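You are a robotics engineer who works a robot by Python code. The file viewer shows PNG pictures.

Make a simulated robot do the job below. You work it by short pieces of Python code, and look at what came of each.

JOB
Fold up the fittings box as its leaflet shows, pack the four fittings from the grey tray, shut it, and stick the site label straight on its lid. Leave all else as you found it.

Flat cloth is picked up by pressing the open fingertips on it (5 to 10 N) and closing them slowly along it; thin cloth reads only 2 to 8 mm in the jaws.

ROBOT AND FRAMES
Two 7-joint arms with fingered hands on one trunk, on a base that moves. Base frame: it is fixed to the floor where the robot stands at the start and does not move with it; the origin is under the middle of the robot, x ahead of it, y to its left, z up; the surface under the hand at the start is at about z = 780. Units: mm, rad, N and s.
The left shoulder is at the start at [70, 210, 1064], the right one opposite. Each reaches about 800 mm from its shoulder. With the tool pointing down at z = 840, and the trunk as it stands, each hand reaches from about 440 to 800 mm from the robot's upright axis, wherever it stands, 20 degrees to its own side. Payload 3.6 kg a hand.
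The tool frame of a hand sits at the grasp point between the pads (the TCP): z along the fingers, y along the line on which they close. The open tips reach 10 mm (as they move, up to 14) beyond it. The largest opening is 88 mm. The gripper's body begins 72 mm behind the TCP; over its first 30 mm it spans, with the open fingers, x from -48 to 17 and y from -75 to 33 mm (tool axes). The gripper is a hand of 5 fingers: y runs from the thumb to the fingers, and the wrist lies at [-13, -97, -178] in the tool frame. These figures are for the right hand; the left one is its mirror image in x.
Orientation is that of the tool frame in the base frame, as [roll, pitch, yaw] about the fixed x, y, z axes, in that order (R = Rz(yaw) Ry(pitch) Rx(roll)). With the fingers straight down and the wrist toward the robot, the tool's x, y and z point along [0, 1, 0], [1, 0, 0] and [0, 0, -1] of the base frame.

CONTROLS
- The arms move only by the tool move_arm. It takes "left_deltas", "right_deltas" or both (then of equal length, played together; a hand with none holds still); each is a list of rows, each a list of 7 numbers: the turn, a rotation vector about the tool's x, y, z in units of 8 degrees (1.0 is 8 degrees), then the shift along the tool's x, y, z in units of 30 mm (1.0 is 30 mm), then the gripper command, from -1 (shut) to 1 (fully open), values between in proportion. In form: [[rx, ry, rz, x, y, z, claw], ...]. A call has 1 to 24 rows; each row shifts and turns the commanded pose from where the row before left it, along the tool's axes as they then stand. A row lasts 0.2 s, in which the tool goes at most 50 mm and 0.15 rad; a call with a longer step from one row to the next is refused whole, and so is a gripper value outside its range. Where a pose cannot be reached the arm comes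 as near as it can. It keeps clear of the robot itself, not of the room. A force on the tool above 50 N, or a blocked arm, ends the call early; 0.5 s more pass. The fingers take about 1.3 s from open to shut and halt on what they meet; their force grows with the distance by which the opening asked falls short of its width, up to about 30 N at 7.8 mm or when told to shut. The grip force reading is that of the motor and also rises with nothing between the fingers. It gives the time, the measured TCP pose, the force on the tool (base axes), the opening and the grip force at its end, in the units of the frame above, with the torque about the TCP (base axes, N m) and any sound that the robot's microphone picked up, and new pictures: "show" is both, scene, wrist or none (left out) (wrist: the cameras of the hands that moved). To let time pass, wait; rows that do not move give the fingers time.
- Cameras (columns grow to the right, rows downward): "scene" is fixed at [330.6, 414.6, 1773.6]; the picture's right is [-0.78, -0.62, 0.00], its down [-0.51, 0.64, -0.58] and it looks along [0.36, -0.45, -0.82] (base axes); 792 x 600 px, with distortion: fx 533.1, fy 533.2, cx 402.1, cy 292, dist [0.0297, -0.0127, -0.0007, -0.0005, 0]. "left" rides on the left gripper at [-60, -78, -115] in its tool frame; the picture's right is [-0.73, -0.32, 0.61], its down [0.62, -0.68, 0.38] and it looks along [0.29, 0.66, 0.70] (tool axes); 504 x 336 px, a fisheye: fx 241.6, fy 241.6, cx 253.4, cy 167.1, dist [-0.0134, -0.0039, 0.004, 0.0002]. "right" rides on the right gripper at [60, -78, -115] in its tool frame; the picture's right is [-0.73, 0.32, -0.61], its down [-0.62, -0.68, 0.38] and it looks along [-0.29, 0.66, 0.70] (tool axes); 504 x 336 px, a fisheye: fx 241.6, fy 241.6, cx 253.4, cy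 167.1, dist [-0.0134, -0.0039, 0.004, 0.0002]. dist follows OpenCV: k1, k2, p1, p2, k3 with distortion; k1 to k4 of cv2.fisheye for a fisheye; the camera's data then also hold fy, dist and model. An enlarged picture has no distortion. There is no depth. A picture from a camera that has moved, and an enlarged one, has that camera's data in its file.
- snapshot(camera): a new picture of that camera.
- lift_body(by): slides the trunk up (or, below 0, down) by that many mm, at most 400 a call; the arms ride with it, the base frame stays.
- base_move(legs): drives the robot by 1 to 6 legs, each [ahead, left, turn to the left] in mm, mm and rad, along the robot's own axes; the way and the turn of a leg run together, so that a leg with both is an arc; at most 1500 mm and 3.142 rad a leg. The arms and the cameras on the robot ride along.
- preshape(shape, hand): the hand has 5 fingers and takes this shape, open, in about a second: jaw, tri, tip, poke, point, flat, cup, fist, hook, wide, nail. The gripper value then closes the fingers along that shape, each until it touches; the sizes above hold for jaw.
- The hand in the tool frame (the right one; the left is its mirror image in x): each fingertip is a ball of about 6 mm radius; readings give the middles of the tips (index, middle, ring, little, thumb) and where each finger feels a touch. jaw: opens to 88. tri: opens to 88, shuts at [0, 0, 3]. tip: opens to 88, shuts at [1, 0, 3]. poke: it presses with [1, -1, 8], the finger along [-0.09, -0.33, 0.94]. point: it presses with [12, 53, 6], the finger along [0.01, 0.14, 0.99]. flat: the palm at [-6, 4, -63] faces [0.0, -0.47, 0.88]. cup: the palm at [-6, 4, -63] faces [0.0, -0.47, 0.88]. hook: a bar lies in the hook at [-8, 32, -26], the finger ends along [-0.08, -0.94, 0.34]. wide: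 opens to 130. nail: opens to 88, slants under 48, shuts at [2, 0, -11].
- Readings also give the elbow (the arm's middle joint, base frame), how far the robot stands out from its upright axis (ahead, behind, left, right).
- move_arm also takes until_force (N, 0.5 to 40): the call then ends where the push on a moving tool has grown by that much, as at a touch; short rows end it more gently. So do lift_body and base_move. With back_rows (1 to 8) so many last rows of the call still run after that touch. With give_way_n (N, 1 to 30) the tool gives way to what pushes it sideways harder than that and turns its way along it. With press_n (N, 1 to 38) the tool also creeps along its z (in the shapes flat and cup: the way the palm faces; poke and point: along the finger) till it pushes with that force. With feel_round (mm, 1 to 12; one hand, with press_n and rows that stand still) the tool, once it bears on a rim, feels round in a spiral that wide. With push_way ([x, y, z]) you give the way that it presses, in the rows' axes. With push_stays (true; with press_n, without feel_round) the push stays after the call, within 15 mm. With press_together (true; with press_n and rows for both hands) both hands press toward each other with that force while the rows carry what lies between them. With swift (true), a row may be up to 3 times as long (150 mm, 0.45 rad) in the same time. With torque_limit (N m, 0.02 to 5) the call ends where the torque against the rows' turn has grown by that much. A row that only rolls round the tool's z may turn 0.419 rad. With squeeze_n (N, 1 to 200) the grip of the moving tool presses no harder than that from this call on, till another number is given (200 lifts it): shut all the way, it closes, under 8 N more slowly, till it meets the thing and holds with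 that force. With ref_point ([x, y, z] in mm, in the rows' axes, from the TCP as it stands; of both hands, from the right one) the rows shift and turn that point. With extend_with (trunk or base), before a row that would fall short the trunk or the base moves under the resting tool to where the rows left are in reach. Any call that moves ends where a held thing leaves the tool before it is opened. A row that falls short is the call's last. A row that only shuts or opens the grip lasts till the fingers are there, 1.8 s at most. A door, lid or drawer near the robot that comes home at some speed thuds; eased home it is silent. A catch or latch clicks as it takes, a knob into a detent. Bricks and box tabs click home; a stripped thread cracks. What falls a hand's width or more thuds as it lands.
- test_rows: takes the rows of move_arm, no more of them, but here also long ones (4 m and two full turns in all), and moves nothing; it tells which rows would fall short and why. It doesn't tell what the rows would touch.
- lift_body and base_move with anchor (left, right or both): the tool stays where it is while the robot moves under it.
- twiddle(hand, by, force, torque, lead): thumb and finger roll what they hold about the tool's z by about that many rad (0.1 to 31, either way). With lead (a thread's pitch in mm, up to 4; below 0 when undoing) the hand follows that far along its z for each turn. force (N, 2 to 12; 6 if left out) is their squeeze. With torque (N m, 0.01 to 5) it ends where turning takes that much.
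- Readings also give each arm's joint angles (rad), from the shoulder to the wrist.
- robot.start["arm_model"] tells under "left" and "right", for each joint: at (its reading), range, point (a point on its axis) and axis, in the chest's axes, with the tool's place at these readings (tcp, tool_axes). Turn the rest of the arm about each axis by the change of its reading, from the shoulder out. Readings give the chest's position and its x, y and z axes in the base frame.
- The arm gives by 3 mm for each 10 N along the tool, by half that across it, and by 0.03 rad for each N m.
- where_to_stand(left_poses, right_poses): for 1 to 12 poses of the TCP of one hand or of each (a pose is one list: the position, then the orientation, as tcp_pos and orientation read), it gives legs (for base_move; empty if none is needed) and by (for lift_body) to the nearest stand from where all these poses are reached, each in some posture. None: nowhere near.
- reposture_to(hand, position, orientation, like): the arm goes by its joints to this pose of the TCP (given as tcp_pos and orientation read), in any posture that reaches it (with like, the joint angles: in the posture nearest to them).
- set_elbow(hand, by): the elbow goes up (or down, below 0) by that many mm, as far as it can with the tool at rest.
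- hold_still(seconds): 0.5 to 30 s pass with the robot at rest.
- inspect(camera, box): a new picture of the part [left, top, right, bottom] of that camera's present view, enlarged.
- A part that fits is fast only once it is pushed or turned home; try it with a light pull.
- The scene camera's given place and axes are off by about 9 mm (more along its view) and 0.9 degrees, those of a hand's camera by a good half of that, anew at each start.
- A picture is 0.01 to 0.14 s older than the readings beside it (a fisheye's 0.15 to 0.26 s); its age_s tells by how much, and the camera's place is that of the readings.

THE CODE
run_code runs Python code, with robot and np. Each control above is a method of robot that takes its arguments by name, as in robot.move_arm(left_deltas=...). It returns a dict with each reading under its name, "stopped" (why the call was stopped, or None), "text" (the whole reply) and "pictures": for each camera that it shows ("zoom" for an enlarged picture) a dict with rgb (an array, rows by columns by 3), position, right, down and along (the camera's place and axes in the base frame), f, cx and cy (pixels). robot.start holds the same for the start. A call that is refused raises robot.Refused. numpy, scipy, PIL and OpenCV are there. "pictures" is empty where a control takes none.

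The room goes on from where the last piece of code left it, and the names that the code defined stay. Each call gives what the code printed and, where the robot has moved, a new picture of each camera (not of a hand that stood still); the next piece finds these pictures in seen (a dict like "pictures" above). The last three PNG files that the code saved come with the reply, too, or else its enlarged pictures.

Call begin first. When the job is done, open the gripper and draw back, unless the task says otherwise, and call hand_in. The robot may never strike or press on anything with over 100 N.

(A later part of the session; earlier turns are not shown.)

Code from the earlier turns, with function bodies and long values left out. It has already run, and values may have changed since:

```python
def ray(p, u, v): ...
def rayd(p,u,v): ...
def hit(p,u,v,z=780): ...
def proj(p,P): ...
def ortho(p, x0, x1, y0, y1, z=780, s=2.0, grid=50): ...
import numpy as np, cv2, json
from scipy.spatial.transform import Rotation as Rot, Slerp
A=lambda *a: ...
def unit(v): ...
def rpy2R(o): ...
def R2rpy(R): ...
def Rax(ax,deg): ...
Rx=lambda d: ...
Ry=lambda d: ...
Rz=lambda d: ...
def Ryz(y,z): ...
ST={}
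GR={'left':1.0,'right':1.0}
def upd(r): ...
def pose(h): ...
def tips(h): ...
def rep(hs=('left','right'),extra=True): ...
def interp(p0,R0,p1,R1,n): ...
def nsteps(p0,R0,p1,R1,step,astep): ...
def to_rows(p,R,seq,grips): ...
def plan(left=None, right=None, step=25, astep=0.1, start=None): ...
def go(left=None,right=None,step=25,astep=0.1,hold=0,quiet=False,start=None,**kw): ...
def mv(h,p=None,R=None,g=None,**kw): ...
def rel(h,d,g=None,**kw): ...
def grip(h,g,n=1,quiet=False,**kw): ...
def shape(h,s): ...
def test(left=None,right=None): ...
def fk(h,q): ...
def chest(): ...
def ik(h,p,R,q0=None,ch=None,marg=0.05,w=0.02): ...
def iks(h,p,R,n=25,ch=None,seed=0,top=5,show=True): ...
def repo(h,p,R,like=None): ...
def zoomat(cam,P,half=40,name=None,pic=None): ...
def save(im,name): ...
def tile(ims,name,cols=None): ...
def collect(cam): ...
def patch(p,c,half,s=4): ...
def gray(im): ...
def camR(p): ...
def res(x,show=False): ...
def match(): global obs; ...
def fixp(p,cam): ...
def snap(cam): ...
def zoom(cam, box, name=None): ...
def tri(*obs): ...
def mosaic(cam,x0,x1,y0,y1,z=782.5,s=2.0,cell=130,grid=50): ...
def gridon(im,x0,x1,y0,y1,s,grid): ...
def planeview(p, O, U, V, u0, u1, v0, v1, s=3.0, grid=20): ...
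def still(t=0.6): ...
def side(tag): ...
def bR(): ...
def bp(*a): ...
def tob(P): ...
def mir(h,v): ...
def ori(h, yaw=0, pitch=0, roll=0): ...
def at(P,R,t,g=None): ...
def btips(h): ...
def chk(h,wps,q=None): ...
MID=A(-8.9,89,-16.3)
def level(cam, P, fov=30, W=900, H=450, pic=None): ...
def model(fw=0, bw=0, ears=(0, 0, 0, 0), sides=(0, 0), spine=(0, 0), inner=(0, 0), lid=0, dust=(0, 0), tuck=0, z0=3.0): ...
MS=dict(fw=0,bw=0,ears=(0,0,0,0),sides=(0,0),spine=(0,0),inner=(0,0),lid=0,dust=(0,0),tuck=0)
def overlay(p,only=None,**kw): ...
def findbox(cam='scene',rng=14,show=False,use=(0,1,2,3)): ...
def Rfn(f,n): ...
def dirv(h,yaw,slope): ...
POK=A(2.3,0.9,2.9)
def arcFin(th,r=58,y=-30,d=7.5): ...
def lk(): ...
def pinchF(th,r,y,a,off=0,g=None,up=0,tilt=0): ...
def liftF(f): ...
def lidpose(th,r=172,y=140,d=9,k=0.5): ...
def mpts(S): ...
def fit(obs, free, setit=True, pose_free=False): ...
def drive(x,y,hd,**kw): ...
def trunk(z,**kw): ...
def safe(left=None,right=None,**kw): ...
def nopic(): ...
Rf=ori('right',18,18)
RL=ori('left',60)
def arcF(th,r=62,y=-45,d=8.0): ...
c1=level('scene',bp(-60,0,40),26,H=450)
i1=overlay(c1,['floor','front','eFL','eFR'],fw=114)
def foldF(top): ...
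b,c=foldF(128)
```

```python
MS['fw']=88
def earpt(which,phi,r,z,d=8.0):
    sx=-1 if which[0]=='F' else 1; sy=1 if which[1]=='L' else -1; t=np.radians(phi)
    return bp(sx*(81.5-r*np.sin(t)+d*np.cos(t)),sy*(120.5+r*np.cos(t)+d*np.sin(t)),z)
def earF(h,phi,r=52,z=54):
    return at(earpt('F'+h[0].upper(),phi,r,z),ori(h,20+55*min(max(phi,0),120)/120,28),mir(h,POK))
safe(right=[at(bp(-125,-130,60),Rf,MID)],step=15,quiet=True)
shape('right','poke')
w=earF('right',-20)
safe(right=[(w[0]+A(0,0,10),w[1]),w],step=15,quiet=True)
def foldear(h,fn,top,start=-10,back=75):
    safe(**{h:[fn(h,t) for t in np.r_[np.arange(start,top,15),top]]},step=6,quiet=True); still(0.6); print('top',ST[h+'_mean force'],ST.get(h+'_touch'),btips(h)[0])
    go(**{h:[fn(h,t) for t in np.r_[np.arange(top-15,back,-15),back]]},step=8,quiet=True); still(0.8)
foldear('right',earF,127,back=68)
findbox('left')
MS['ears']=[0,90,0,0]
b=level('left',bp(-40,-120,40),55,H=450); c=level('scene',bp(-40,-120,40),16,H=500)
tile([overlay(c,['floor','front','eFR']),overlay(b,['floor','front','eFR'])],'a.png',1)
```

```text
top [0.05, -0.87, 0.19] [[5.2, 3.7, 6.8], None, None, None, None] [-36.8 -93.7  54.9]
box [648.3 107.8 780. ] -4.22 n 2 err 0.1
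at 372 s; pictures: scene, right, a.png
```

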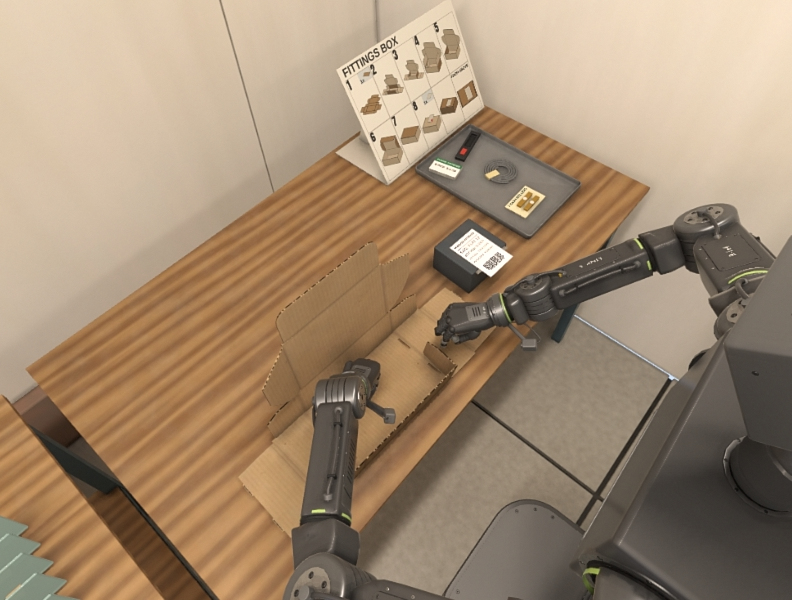

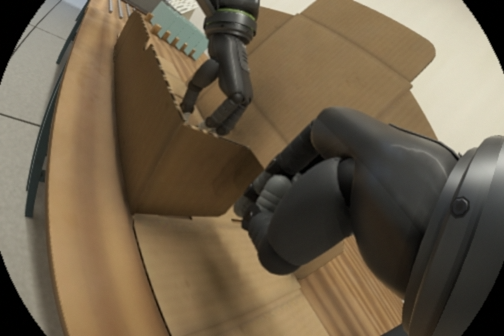

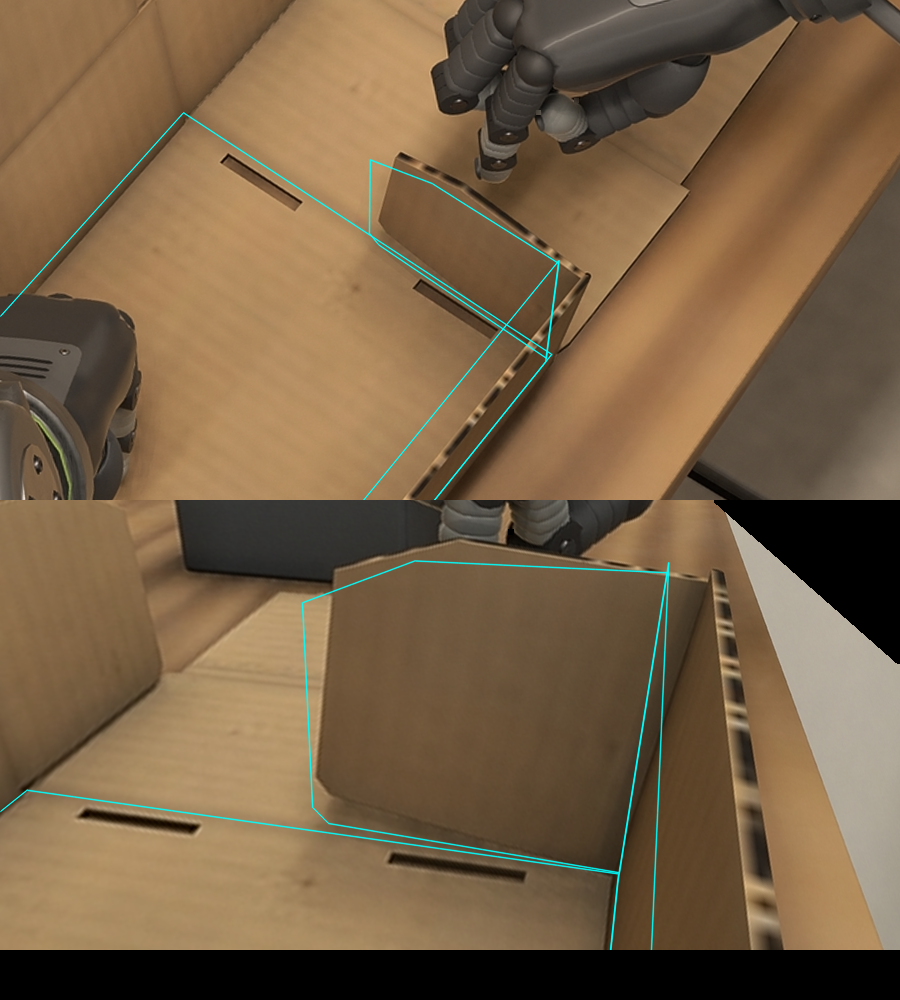

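```python
fit([(c,584,273,'front',2),(c,400,154,'eFR',3),(c,379,219,'eFR',2),(b,710,70,'front',2),(b,334,71,'eFR',3),(b,316,275,'eFR',2),(b,462,42,'eFR',4)],['fw','ears1'])
c=level('scene',bp(60,-40,120),36,H=600); b=level('right',bp(60,60,120),70,H=600)
tile([overlay(c,['floor','back','lid','dL','tuck','dR','eBR','front']),overlay(b,['back','lid','dL','tuck','front','eBL'])],'a.png',1)
```

```text
{'fw': 81.6, 'ears1': 87.7} res [1.4 2.3 0.7 0.7 1.2 1.2 1.3]
at 372 s; pictures: a.png
```

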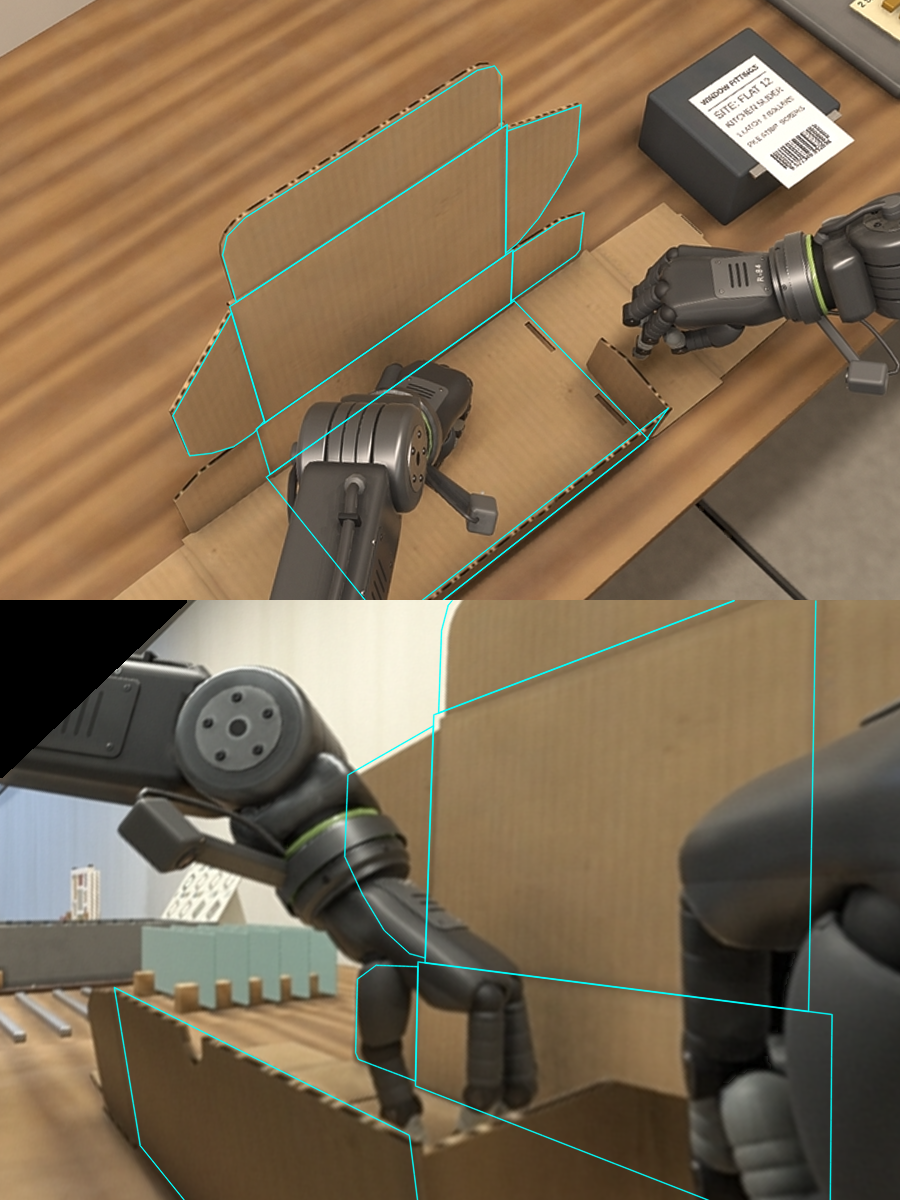

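```python
def earFin(h,phi,r=50,z=62):
    return at(earpt('F'+h[0].upper(),phi,r,z,-8)+bR()@A(-9,0,0),ori(h,20+55*min(max(phi,0),120)/120,20),mir(h,POK))
w0=earF('right',68); w=earFin('right',104)
safe(right=[(w0[0]+A(0,0,45),w0[1]),(w[0]+A(0,0,35),w[1]),w],step=10,quiet=True)
safe(right=[earFin('right',t) for t in(90,75,60,45,30,15,0,-10)],step=7,quiet=True); still(0.5); print(ST['right_mean force'],ST.get('right_touch'))
w=earFin('right',12)
go(right=[w,(w[0]+A(0,0,35),w[1])],step=7,quiet=True); still(0.6)
MS['ears']=[0,0,0,0]
b=level('left',bp(-75,-150,40),55,H=450); c=level('scene',bp(-70,-140,40),16,H=450)
tile([overlay(c,['floor','front','eFR']),overlay(b,['floor','front','eFR'])],'a.png',1)
```

```text
[0.17, 0.11, -0.09] [None, None, None, None, [0.5, -16.7, -17.7]]
at 383 s; pictures: scene, right, a.png
```

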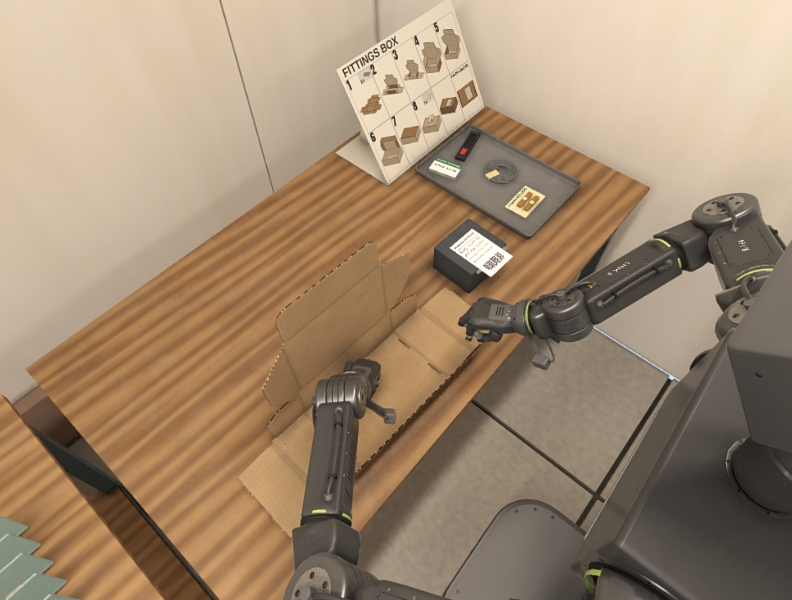

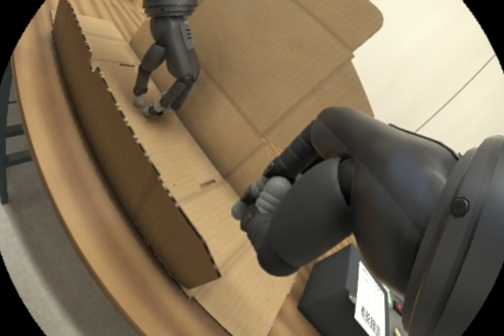

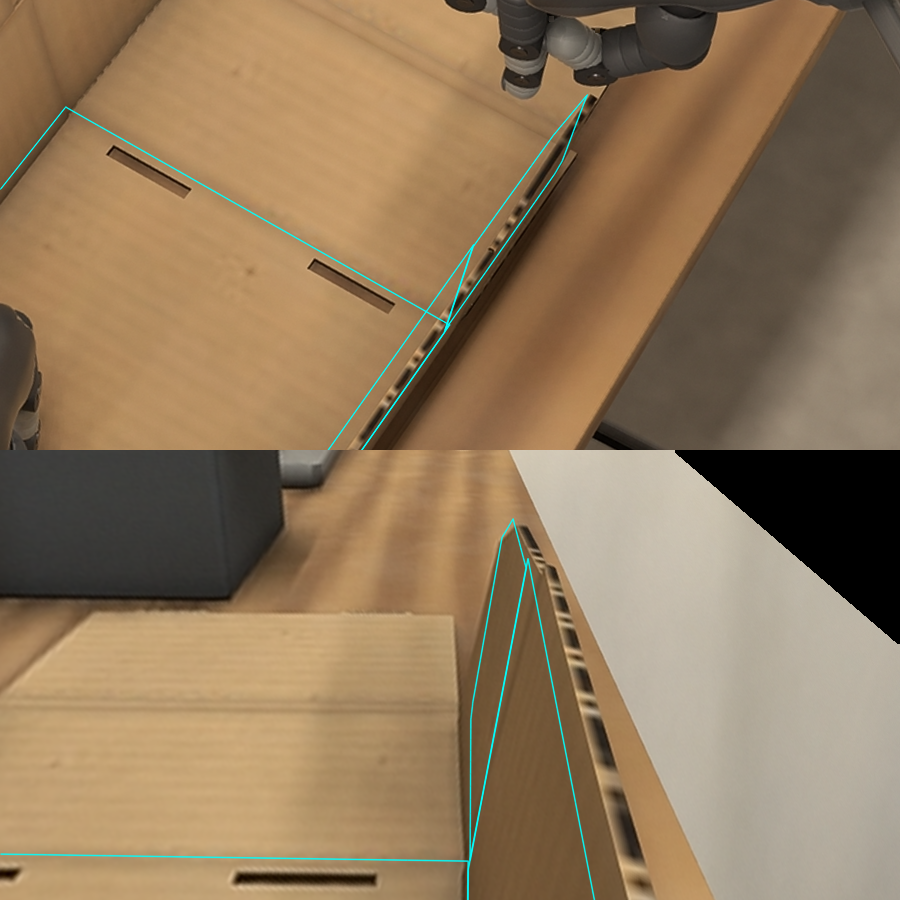

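```python
safe(right=[at(bp(-135,-120,95),ori('right',20,20),POK),at(bp(-200,-70,60),Rf,POK)],step=15,quiet=True)
shape('right','flat')
safe(right=[at(arcF(60),Rf,MID)],step=15,quiet=True)
b,c=foldF(132)
```

```text
[-2.76, 0.18, 1.12] [None, [-14.1, 97.1, -20.5], [-28.5, 87.6, -18.1], None, None] [[-8.6, 9.6, 9.8], None, None, None, [-3.1, -10.4, 10.5]] [-45.3 -47.8  62.7]
box [646.6 108.8 780. ] -4.05 n 2 err 0.1
at 397 s; pictures: scene, right, a.png
```

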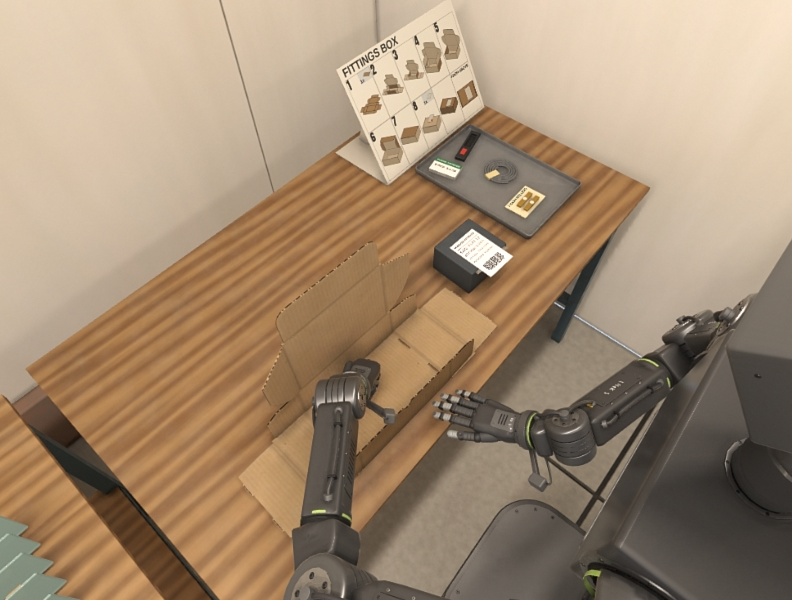

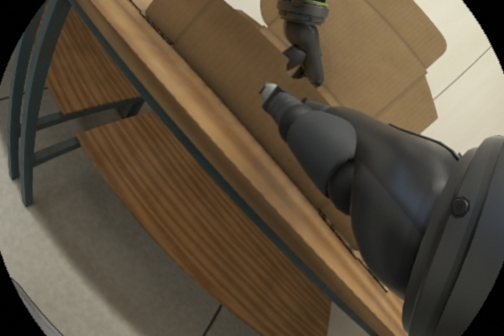

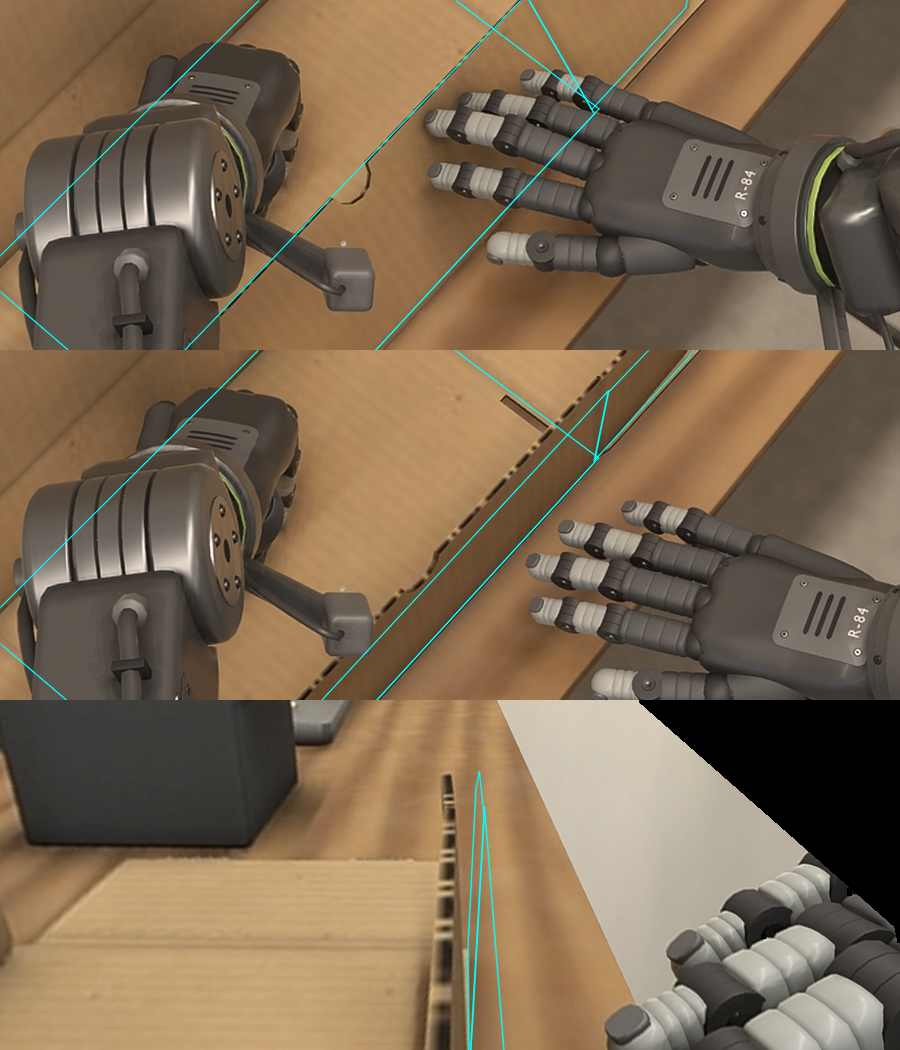

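```python
MS['fw']=96
def earF(h,phi,dz=0):
    f=min(max(phi,0),130)/130
    return at(earpt('F'+h[0].upper(),phi,49+5*f,56-9*f+dz),ori(h,20+55*f,32),mir(h,POK))
safe(right=[at(bp(-125,-130,60),Rf,MID)],step=15,quiet=True)
shape('right','poke')
w=earF('right',-15)
safe(right=[(w[0]+A(0,0,10),w[1]),w],step=15,quiet=True)
ims=[]
for ts in((0,15,30,45),(60,75,90),(105,118,130)):
    safe(right=[earF('right',t) for t in ts],step=6,quiet=True); still(0.6); print(ts[-1],ST['right_mean force'],ST.get('right_touch'),btips('right')[0])
    ims.append(overlay(level('left',bp(-55,-130,40),55,W=600,H=400),['floor','front','eFR'],fw=90,ears=[0,ts[-1],0,0]))
go(right=[at(earpt('FR',t,54,47-(130-t)*0.08),ori('right',75,32),POK) for t in(115,100,85,70)],step=8,quiet=True); still(0.8)
MS.update(fw=90,ears=[0,90,0,0])
b=level('left',bp(-55,-130,40),55,W=600,H=400); c=level('scene',bp(-40,-120,40),12,W=600,H=400)
tile(ims+[overlay(b,['floor','front','eFR']),overlay(c,['floor','front','eFR'])],'a.png',2)
```

```text
45 [-1.34, -0.77, 0.39] [[4.2, 3.5, 9.0], None, None, None, None] [ -50.3 -163.8   51.1]
90 [-0.06, -0.86, 0.09] [[3.9, 6.9, 4.2], None, None, None, None] [ -28.3 -127.8   50.3]
130 [0.48, -1.07, 0.45] [[8.0, 6.1, -9.3], None, None, None, None] [-38.3 -97.3  47.6]
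at 416 s; pictures: scene, right, a.png
```

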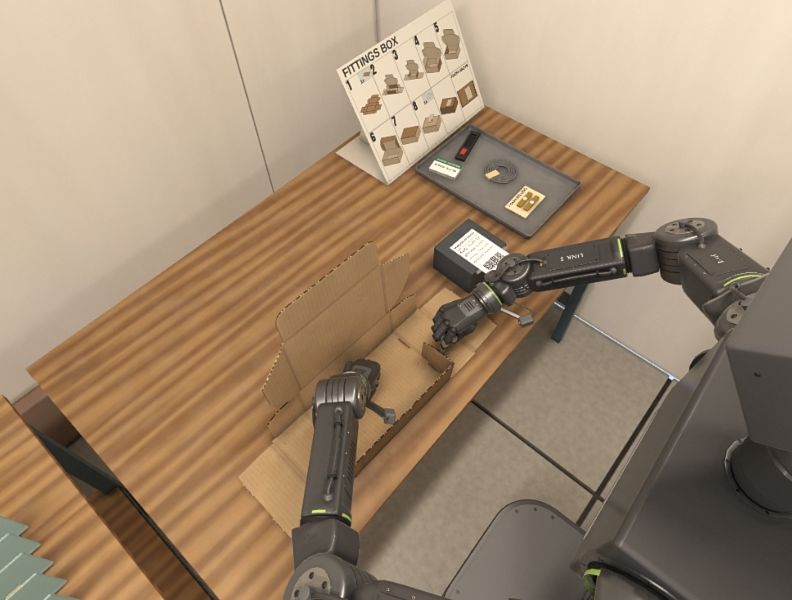

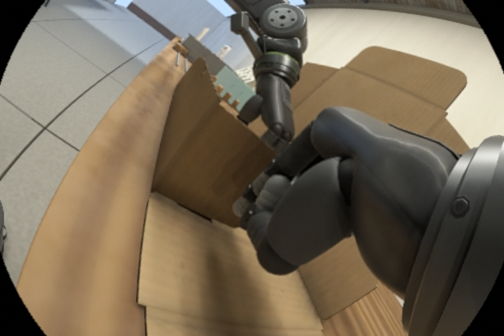

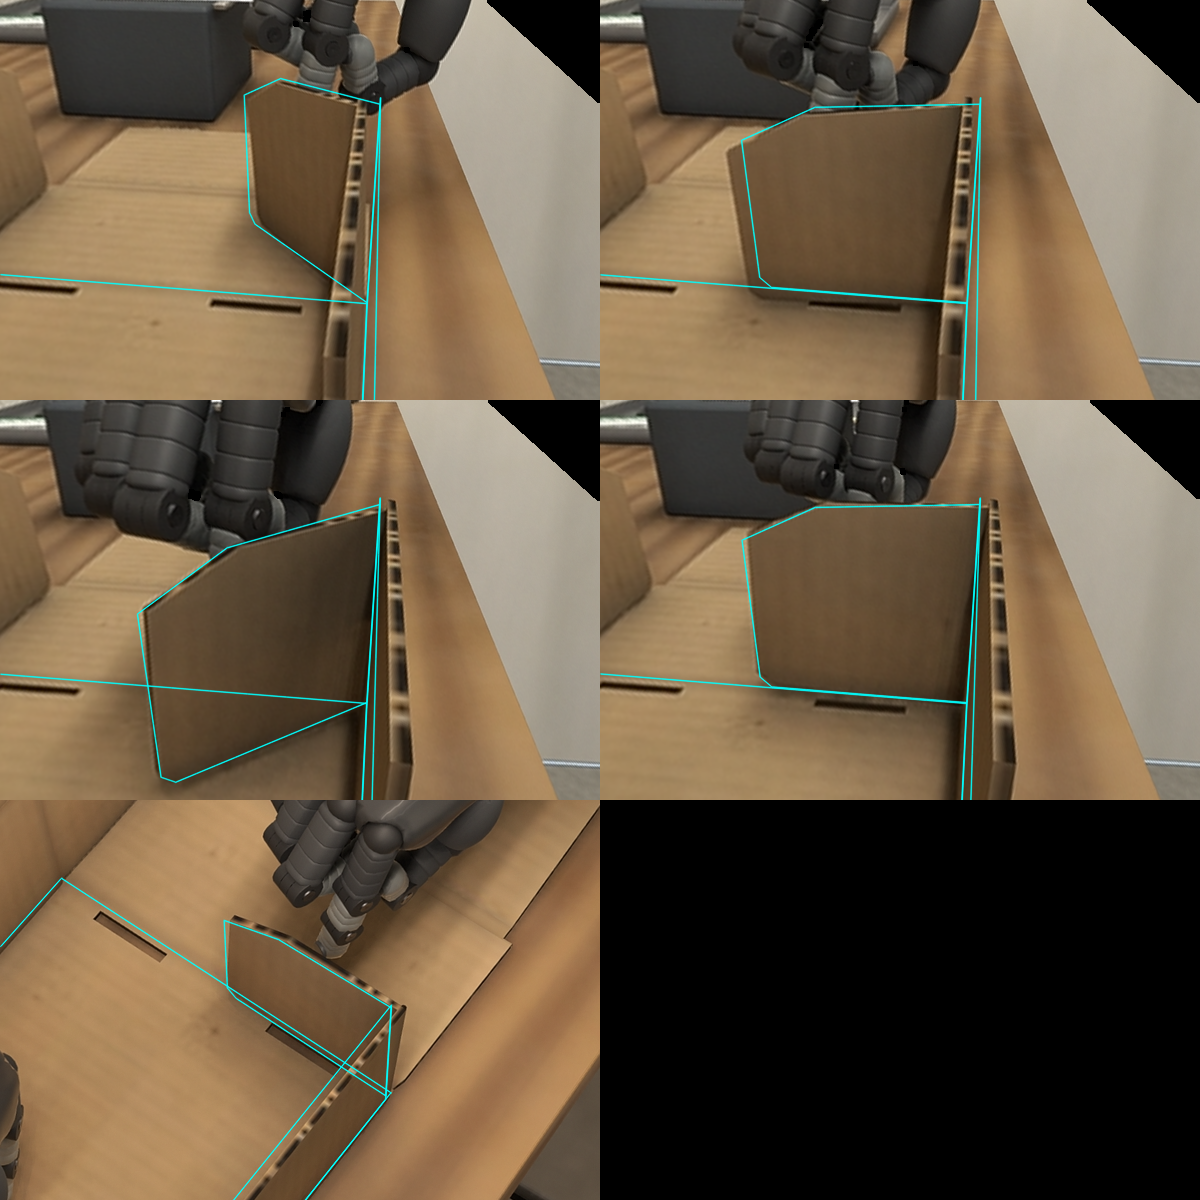

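```python
MS.update(fw=88,ears=[0,89.5,0,0])
w=pose('right'); go(right=[(w[0]+bR()@A(-10,-25,10),w[1]),(bp(-130,-200,120),ori('right',10,10))],step=15,quiet=True); still(0.6)
c=level('scene',A(690,-250,820),16,H=600); b=level('right',A(690,-250,820),50,H=600); a=level('left',A(690,-250,820),35,H=500)
tile([c['rgb'],b['rgb'],a['rgb']],'a.png',2)
```

```text
at 420 s; pictures: scene, right, a.png
```

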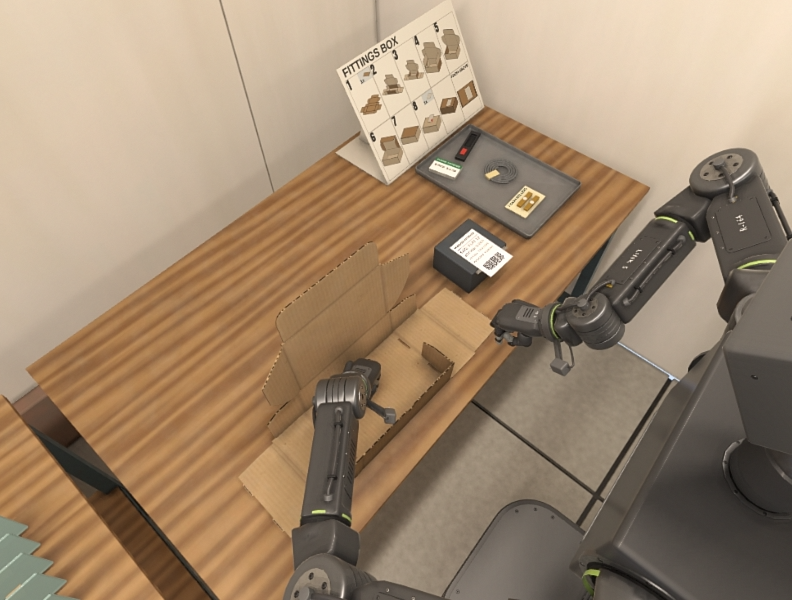

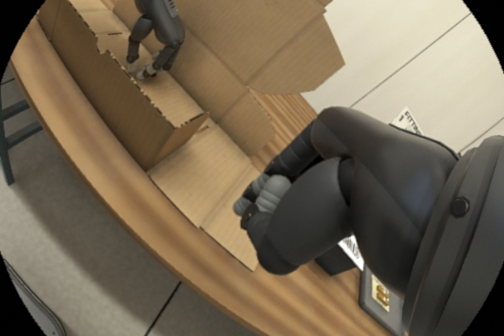

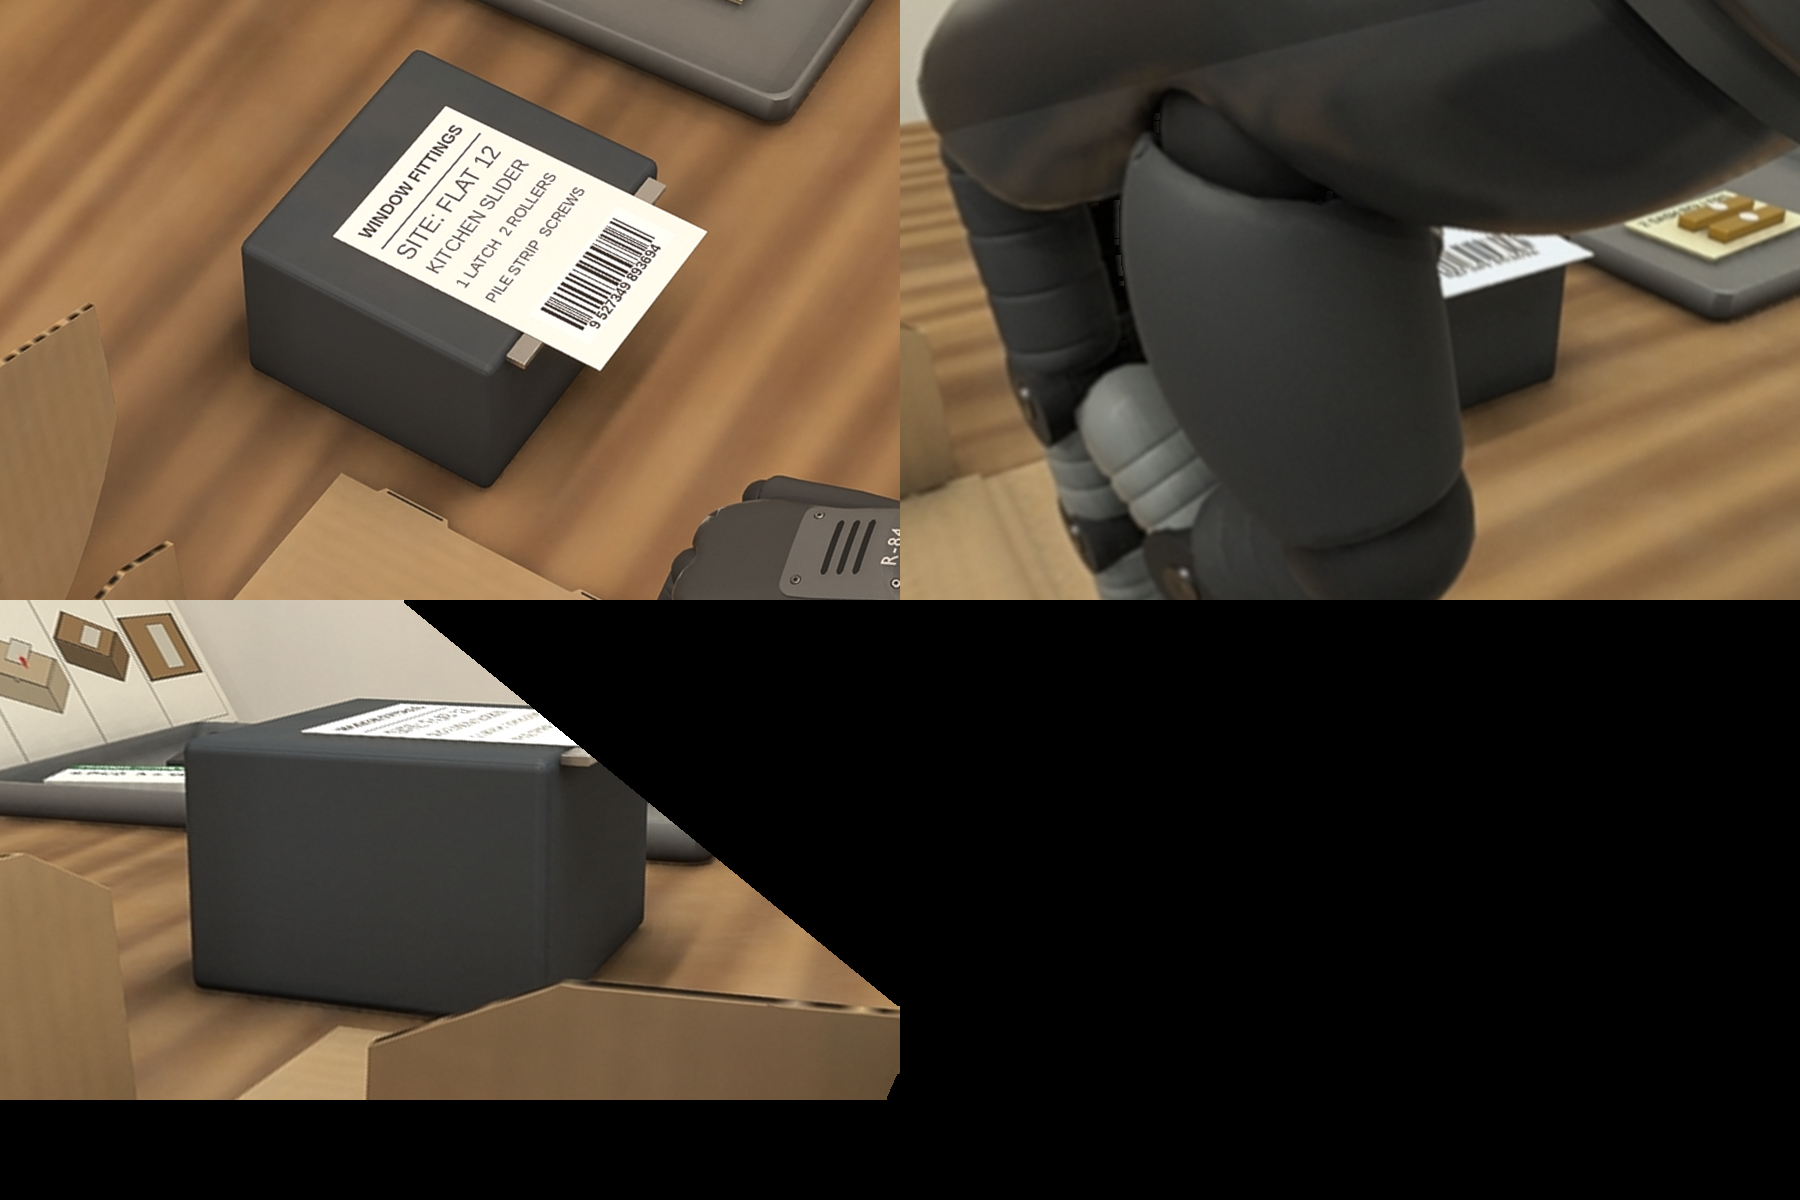

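```python
print('label far-left',tri((c,333,236),(a,301,131))); print('label far-right',tri((c,446,107),(a,384,104))); print('label near-right',tri((c,707,232),(b,693,254)))
print('base',hit(c,250,366),hit(c,487,490)); print('label',[np.round(hit(c,u,v,861),1) for u,v in((333,236),(446,107),(707,232),(601,371))])
def earB(h,phi,dz=0,r=None):
    f=min(max(phi,0),130)/130
    return at(earpt('B'+h[0].upper(),phi,r if r else 64-10*f,52-6*f+dz,8),ori(h,88-25*f,24+8*f),mir(h,POK))
chk('right',[earB('right',t) for t in(-10,30,60,90,130)])
for t in(-10,60,130):
    p_,R_,_=earB('right',t); print('cam',p_+R_@A(60,-78,-115),'flange',p_+R_@A(-13,-60,-120))
```

```text
label far-left (array([ 728.5, -229.7,  857.2]), np.float64(0.7845068419011517))
label far-right (array([ 725.3, -305.2,  856.8]), np.float64(3.7908497935843397))
label near-right (array([ 607.4, -296.5,  857.5]), np.float64(0.24037188919013042))
base [ 757.4 -212.8  780. ] [ 649.6 -204.4  780. ]
label [array([ 726.1, -227.2,  861. ]), array([ 719.7, -302.5,  861. ]), array([ 606.5, -293.6,  861. ]), array([ 612., -218.,  861.])]
[1.18, 0.34, -2.02, 0.23, 0.02, 1.36, 1.12] err 2.7 0.8 marg 0.05 elb [ 469. -179. 1083.] wr [ 727. -242.  959.]
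[1.27, 0.68, -2.01, 0.97, 0.03, 0.92, 1.1] err 0.0 0.0 marg 0.49 elb [ 437. -276. 1121.] wr [ 672. -239.  951.]
[1.25, 0.79, -1.97, 1.24, 0.07, 0.68, 1.06] err 0.0 0.0 marg 0.6 elb [ 417. -302. 1123.] wr [ 632. -217.  944.]
[1.18, 0.82, -1.88, 1.39, 0.14, 0.48, 0.99] err 0.0 0.0 marg 0.69 elb [ 406. -309. 1111.] wr [ 607. -187.  937.]
[1.04, 0.78, -1.69, 1.44, 0.2, 0.28, 0.91] err 0.0 0.0 marg 0.87 elb [ 400. -299. 1083.] wr [ 596. -146.  927.]
cam [ 664.  -193.2  907.6] flange [ 738.1 -186.6  919.5]
cam [ 576.8 -151.7  897. ] flange [ 650.5 -160.8  909.8]
cam [558.9 -66.4 884.2] flange [627.9 -93.3 898. ]
at 420 s; pictures: none, as the robot has not moved
```

```python
go(left=[(bp(5,12,30),RL),(bp(-30,40,40),RL)],step=10,quiet=True)
drive(175,108,0); still(0.5); findbox('left')
go(left=[(bp(-5,40,30),RL),(bp(-5,40,14),RL)],step=8,quiet=True)
grip('left',-0.9,n=7,press_n=12,push_stays=True,quiet=True); still(0.5); findbox('left')
w=earB('right',-8); 
safe(right=[(bp(0,-235,130),ori('right',70,20)),(w[0]+bR()@A(0,-35,45),w[1]),(w[0]+bR()@A(0,-30,3),w[1]),w],step=15,until_force=4); still(0.5); print(btips('right')[0])
b=level('left',bp(70,-170,70),55,W=700,H=500); c=level('scene',bp(70,-170,70),14,W=700,H=500)
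tile([overlay(b,['floor','back','eBR','dR']),overlay(c,['floor','back','eBR','dR'])],'a.png',2)
```

```text
base [178.0, 111.9, 0.004] None
box [648.  107.7 780. ] -4.01 n 4 err 1.5
box [647.5 106.7 780. ] -3.72 n 3 err 0.5
R p[611.9, -106.8, 905.7] o[2.842, -0.019, 2.406] F[0.2, 1.2, -0.1] w0.0 gf0.2
  > left_still pressing with: 12
  > left_touch: [[-9.9, 9.3, 10.4], -, -, -, [-3.0, -12.4, 9.8]]
  > right joints allow a turn about the tool's z of: [0.0, 0.0]
[ -22.3 -212.7  123.9]
at 435 s; pictures: scene, right, left, a.png
```

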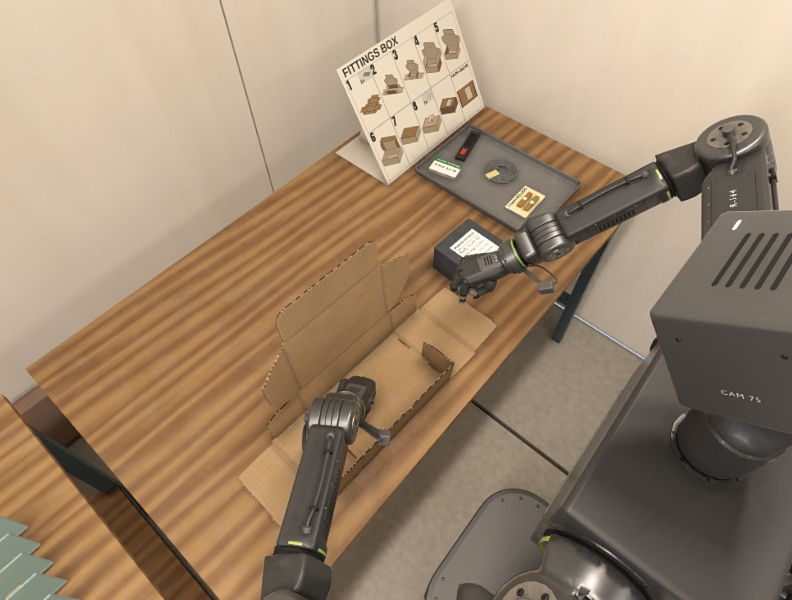

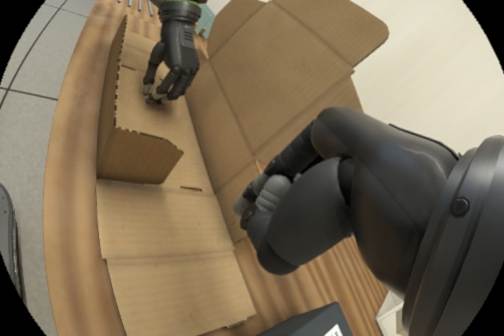

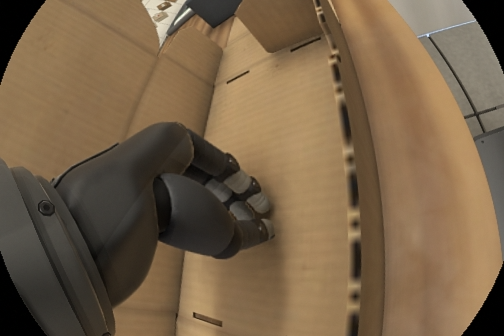

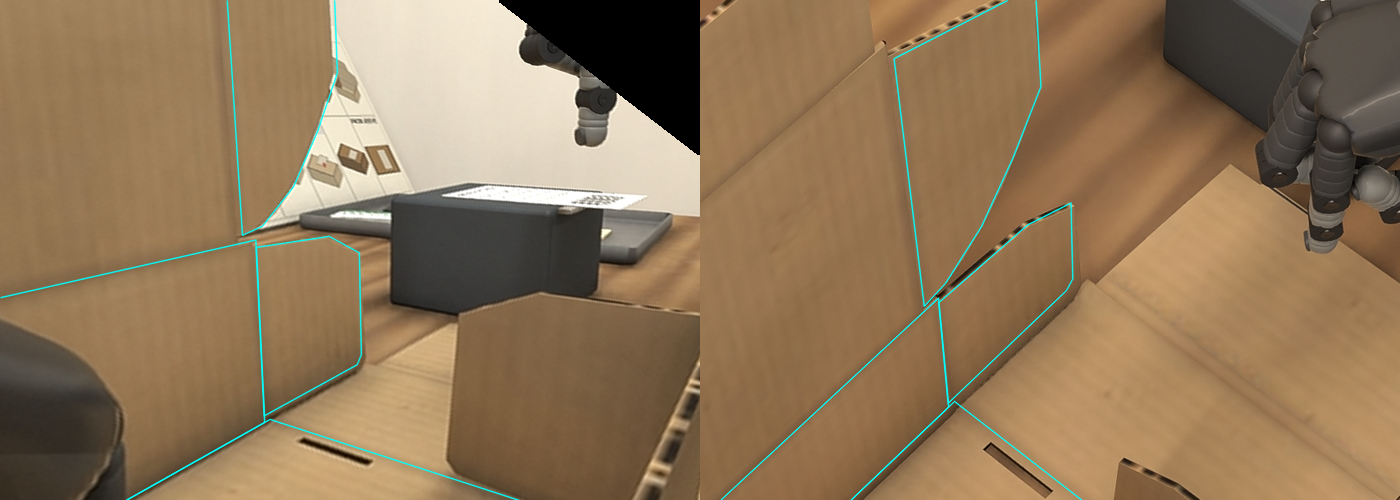

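```python
print(ST['text'])
W=[(bp(0,-235,130),ori('right',70,20)),(w[0]+bR()@A(0,-35,45),w[1]),(w[0]+bR()@A(0,-30,3),w[1]),w]
print(test(right=W)); rows,seq=plan(right=W,step=15); print(len(rows['right'])); print(tob(w[0])); chk('right',W)
```

```text
t: 434.6
left_tcp_pos: [643.9, 149.5, 793.1]
left_orientation: [3.14, 0.0, 0.452]
left_force: [-1.8, 2.2, 11.2]
left_mean force: [-1.37, 2.33, 11.31]
left_still pressing with: 12
left_moment: [0.14, 0.08, 0.04]
left_grip_width: 3.4
left_gripper_force: 0.0
left_shape: jaw
left_fingertips: [[-5.2, 8.3, 3.2], [9.2, 8.6, 3.1], [22.7, 8.5, 1.2], [36.0, 9.8, -9.2], [0.0, -8.0, 3.7]]
left_touch: [[-8.9, 8.4, 10.1], -, -, -, [-2.9, -10.9, 10.2]]
left_joint angles: [0.822, 0.621, -1.316, 1.686, 1.03, -0.794, -0.127]
left_elbow: [445.2, 477.6, 1027.1]
right_tcp_pos: [611.9, -106.7, 905.8]
right_orientation: [2.838, -0.02, 2.407]
right_force: [0.1, 0.1, -0.1]
right_mean force: [-0.01, 0.16, 0.35]
right_moment: [0.02, 0.03, -0.01]
right_grip_width: 0.0
right_gripper_force: 0.0
right_shape: poke
right_fingertips: [[2.0, 1.0, 2.3], [-6.9, -3.5, -40.0], [-20.8, -5.4, -45.8], [-31.4, -6.9, -51.7], [4.8, -1.7, -33.7]]
right_joint angles: [1.829, 1.299, -2.438, 2.117, 1.019, -0.066, 0.298]
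right_elbow: [346.9, -392.0, 1205.6]
trunk travel left (down, up): [-742.0, 198.0]
robot x, y, heading: [178.0, 111.9, 0.004]
stands out: [526.0, 267.0, 437.0, 575.0]
chest position: [176.7, 108.4, 1202.5]
chest axes: [[1.0, -0.0003, -0.0009], [0.0003, 1.0, 0.0005], [0.0009, -0.0005, 1.0]]
every row is in reach
right fingertips at the last pose, as now bent (base frame): [[735.0, -83.0, 831.0], [742.0, -105.0, 869.0], [756.0, -111.0, 873.0], [766.0, -115.0, 878.0], [731.0, -100.0, 864.0]]
18
[ 100.6 -184.8   54.3]
[1.89, 1.18, -2.52, 1.83, -0.04, 0.46, 1.24] err 0.1 0.0 marg 0.05 elb [ 377. -379. 1222.] wr [ 583. -272. 1044.]
[1.5, 0.72, -2.28, 0.98, 0.13, 1.1, 1.07] err 0.1 0.0 marg 0.29 elb [ 488. -286. 1166.] wr [ 730. -280. 1002.]
[1.37, 0.64, -2.25, 0.83, 0.16, 1.14, 1.01] err 0.0 0.0 marg 0.28 elb [ 494. -267. 1133.] wr [ 730. -275.  960.]
[1.38, 0.61, -2.24, 0.88, 0.17, 1.06, 1.02] err 0.0 0.0 marg 0.32 elb [ 500. -259. 1134.] wr [ 732. -246.  957.]
at 435 s; pictures: scene
```

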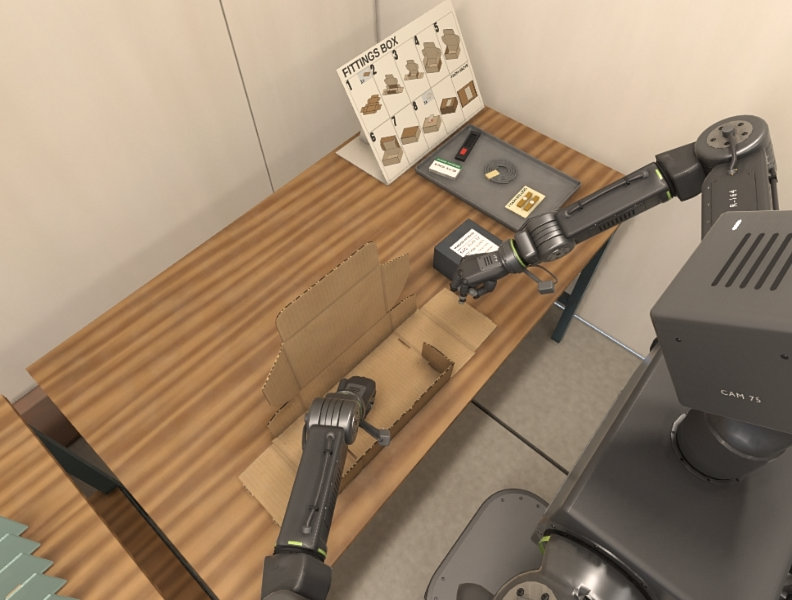

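```python
lib9=r'''
def go(left=None,right=None,step=25,astep=0.1,hold=0,quiet=False,start=None,tol=10,**kw):
    rows,seq=plan(left,right,step,astep,start)
    for h in rows:
        rows[h]+=[[0,0,0,0,0,0,rows[h][-1][6]]]*hold; seq[h]+=[seq[h][-1]]*hold
    n=len(next(iter(rows.values())))
    for i in range(0,n,24):
        args={h+'_deltas':rows[h][i:i+24] for h in rows}
        r=upd(robot.move_arm(**args,**kw)); j=min(i+24,n)-1
        for h in rows: GR[h]=rows[h][j][6]
        if r['stopped']:
            if quiet: rep(tuple(rows))
            break
        if 'press_n' not in kw and 'give_way_n' not in kw:
            for h in rows:
                e=np.linalg.norm(pose(h)[0]-seq[h][j][0]); ea=np.degrees(np.linalg.norm(Rot.from_matrix(pose(h)[1].T@seq[h][j][1]).as_rotvec()))
                if e>tol or ea>6:
                    rep(tuple(rows)); raise RuntimeError(f'{h} off by {e:.1f} mm {ea:.1f} deg')
    if not quiet: rep(tuple(rows))
    return r
'''
open('lib9.py','w').write(lib9); exec(lib9)
go(right=W[:2],step=12,astep=0.05); print(ST['right_joint angles'],btips('right')[0])
go(right=W[2:],step=10); still(0.5); print(btips('right')[0])
b=level('left',bp(70,-170,70),55,W=700,H=500); c=level('scene',bp(70,-170,70),14,W=700,H=500)
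tile([overlay(b,['floor','back','eBR','dR']),overlay(c,['floor','back','eBR','dR'])],'a.png',2)
```

```text
R p[735.0, -121.0, 878.5] o[2.723, -0.005, 3.043] F[-0.5, 0.4, -0.4] w0.0 gf0.1
  > left_still pressing with: 12
  > left_touch: [[-7.9, 9.3, 9.9], -, -, -, [-2.9, -12.2, 10.6]]
  > right joints allow a turn about the tool's z of: [3.84, -0.349]
[1.417, 0.763, -2.08, 0.983, -0.054, 1.096, 1.154] [ 100.1 -219.6   96.8]
R p[736.1, -83.2, 834.0] o[2.723, 0.007, 3.042] F[-0.3, 0.4, -0.2] w0.0 gf0.0
  > left_still pressing with: 12
  > left_touch: [[-8.6, 9.1, 10.4], -, -, -, [-2.3, -12.0, 9.7]]
  > right joints allow a turn about the tool's z of: [3.84, -0.349]
[  98.8 -181.3   52.3]
at 442 s; pictures: scene, right, a.png
```

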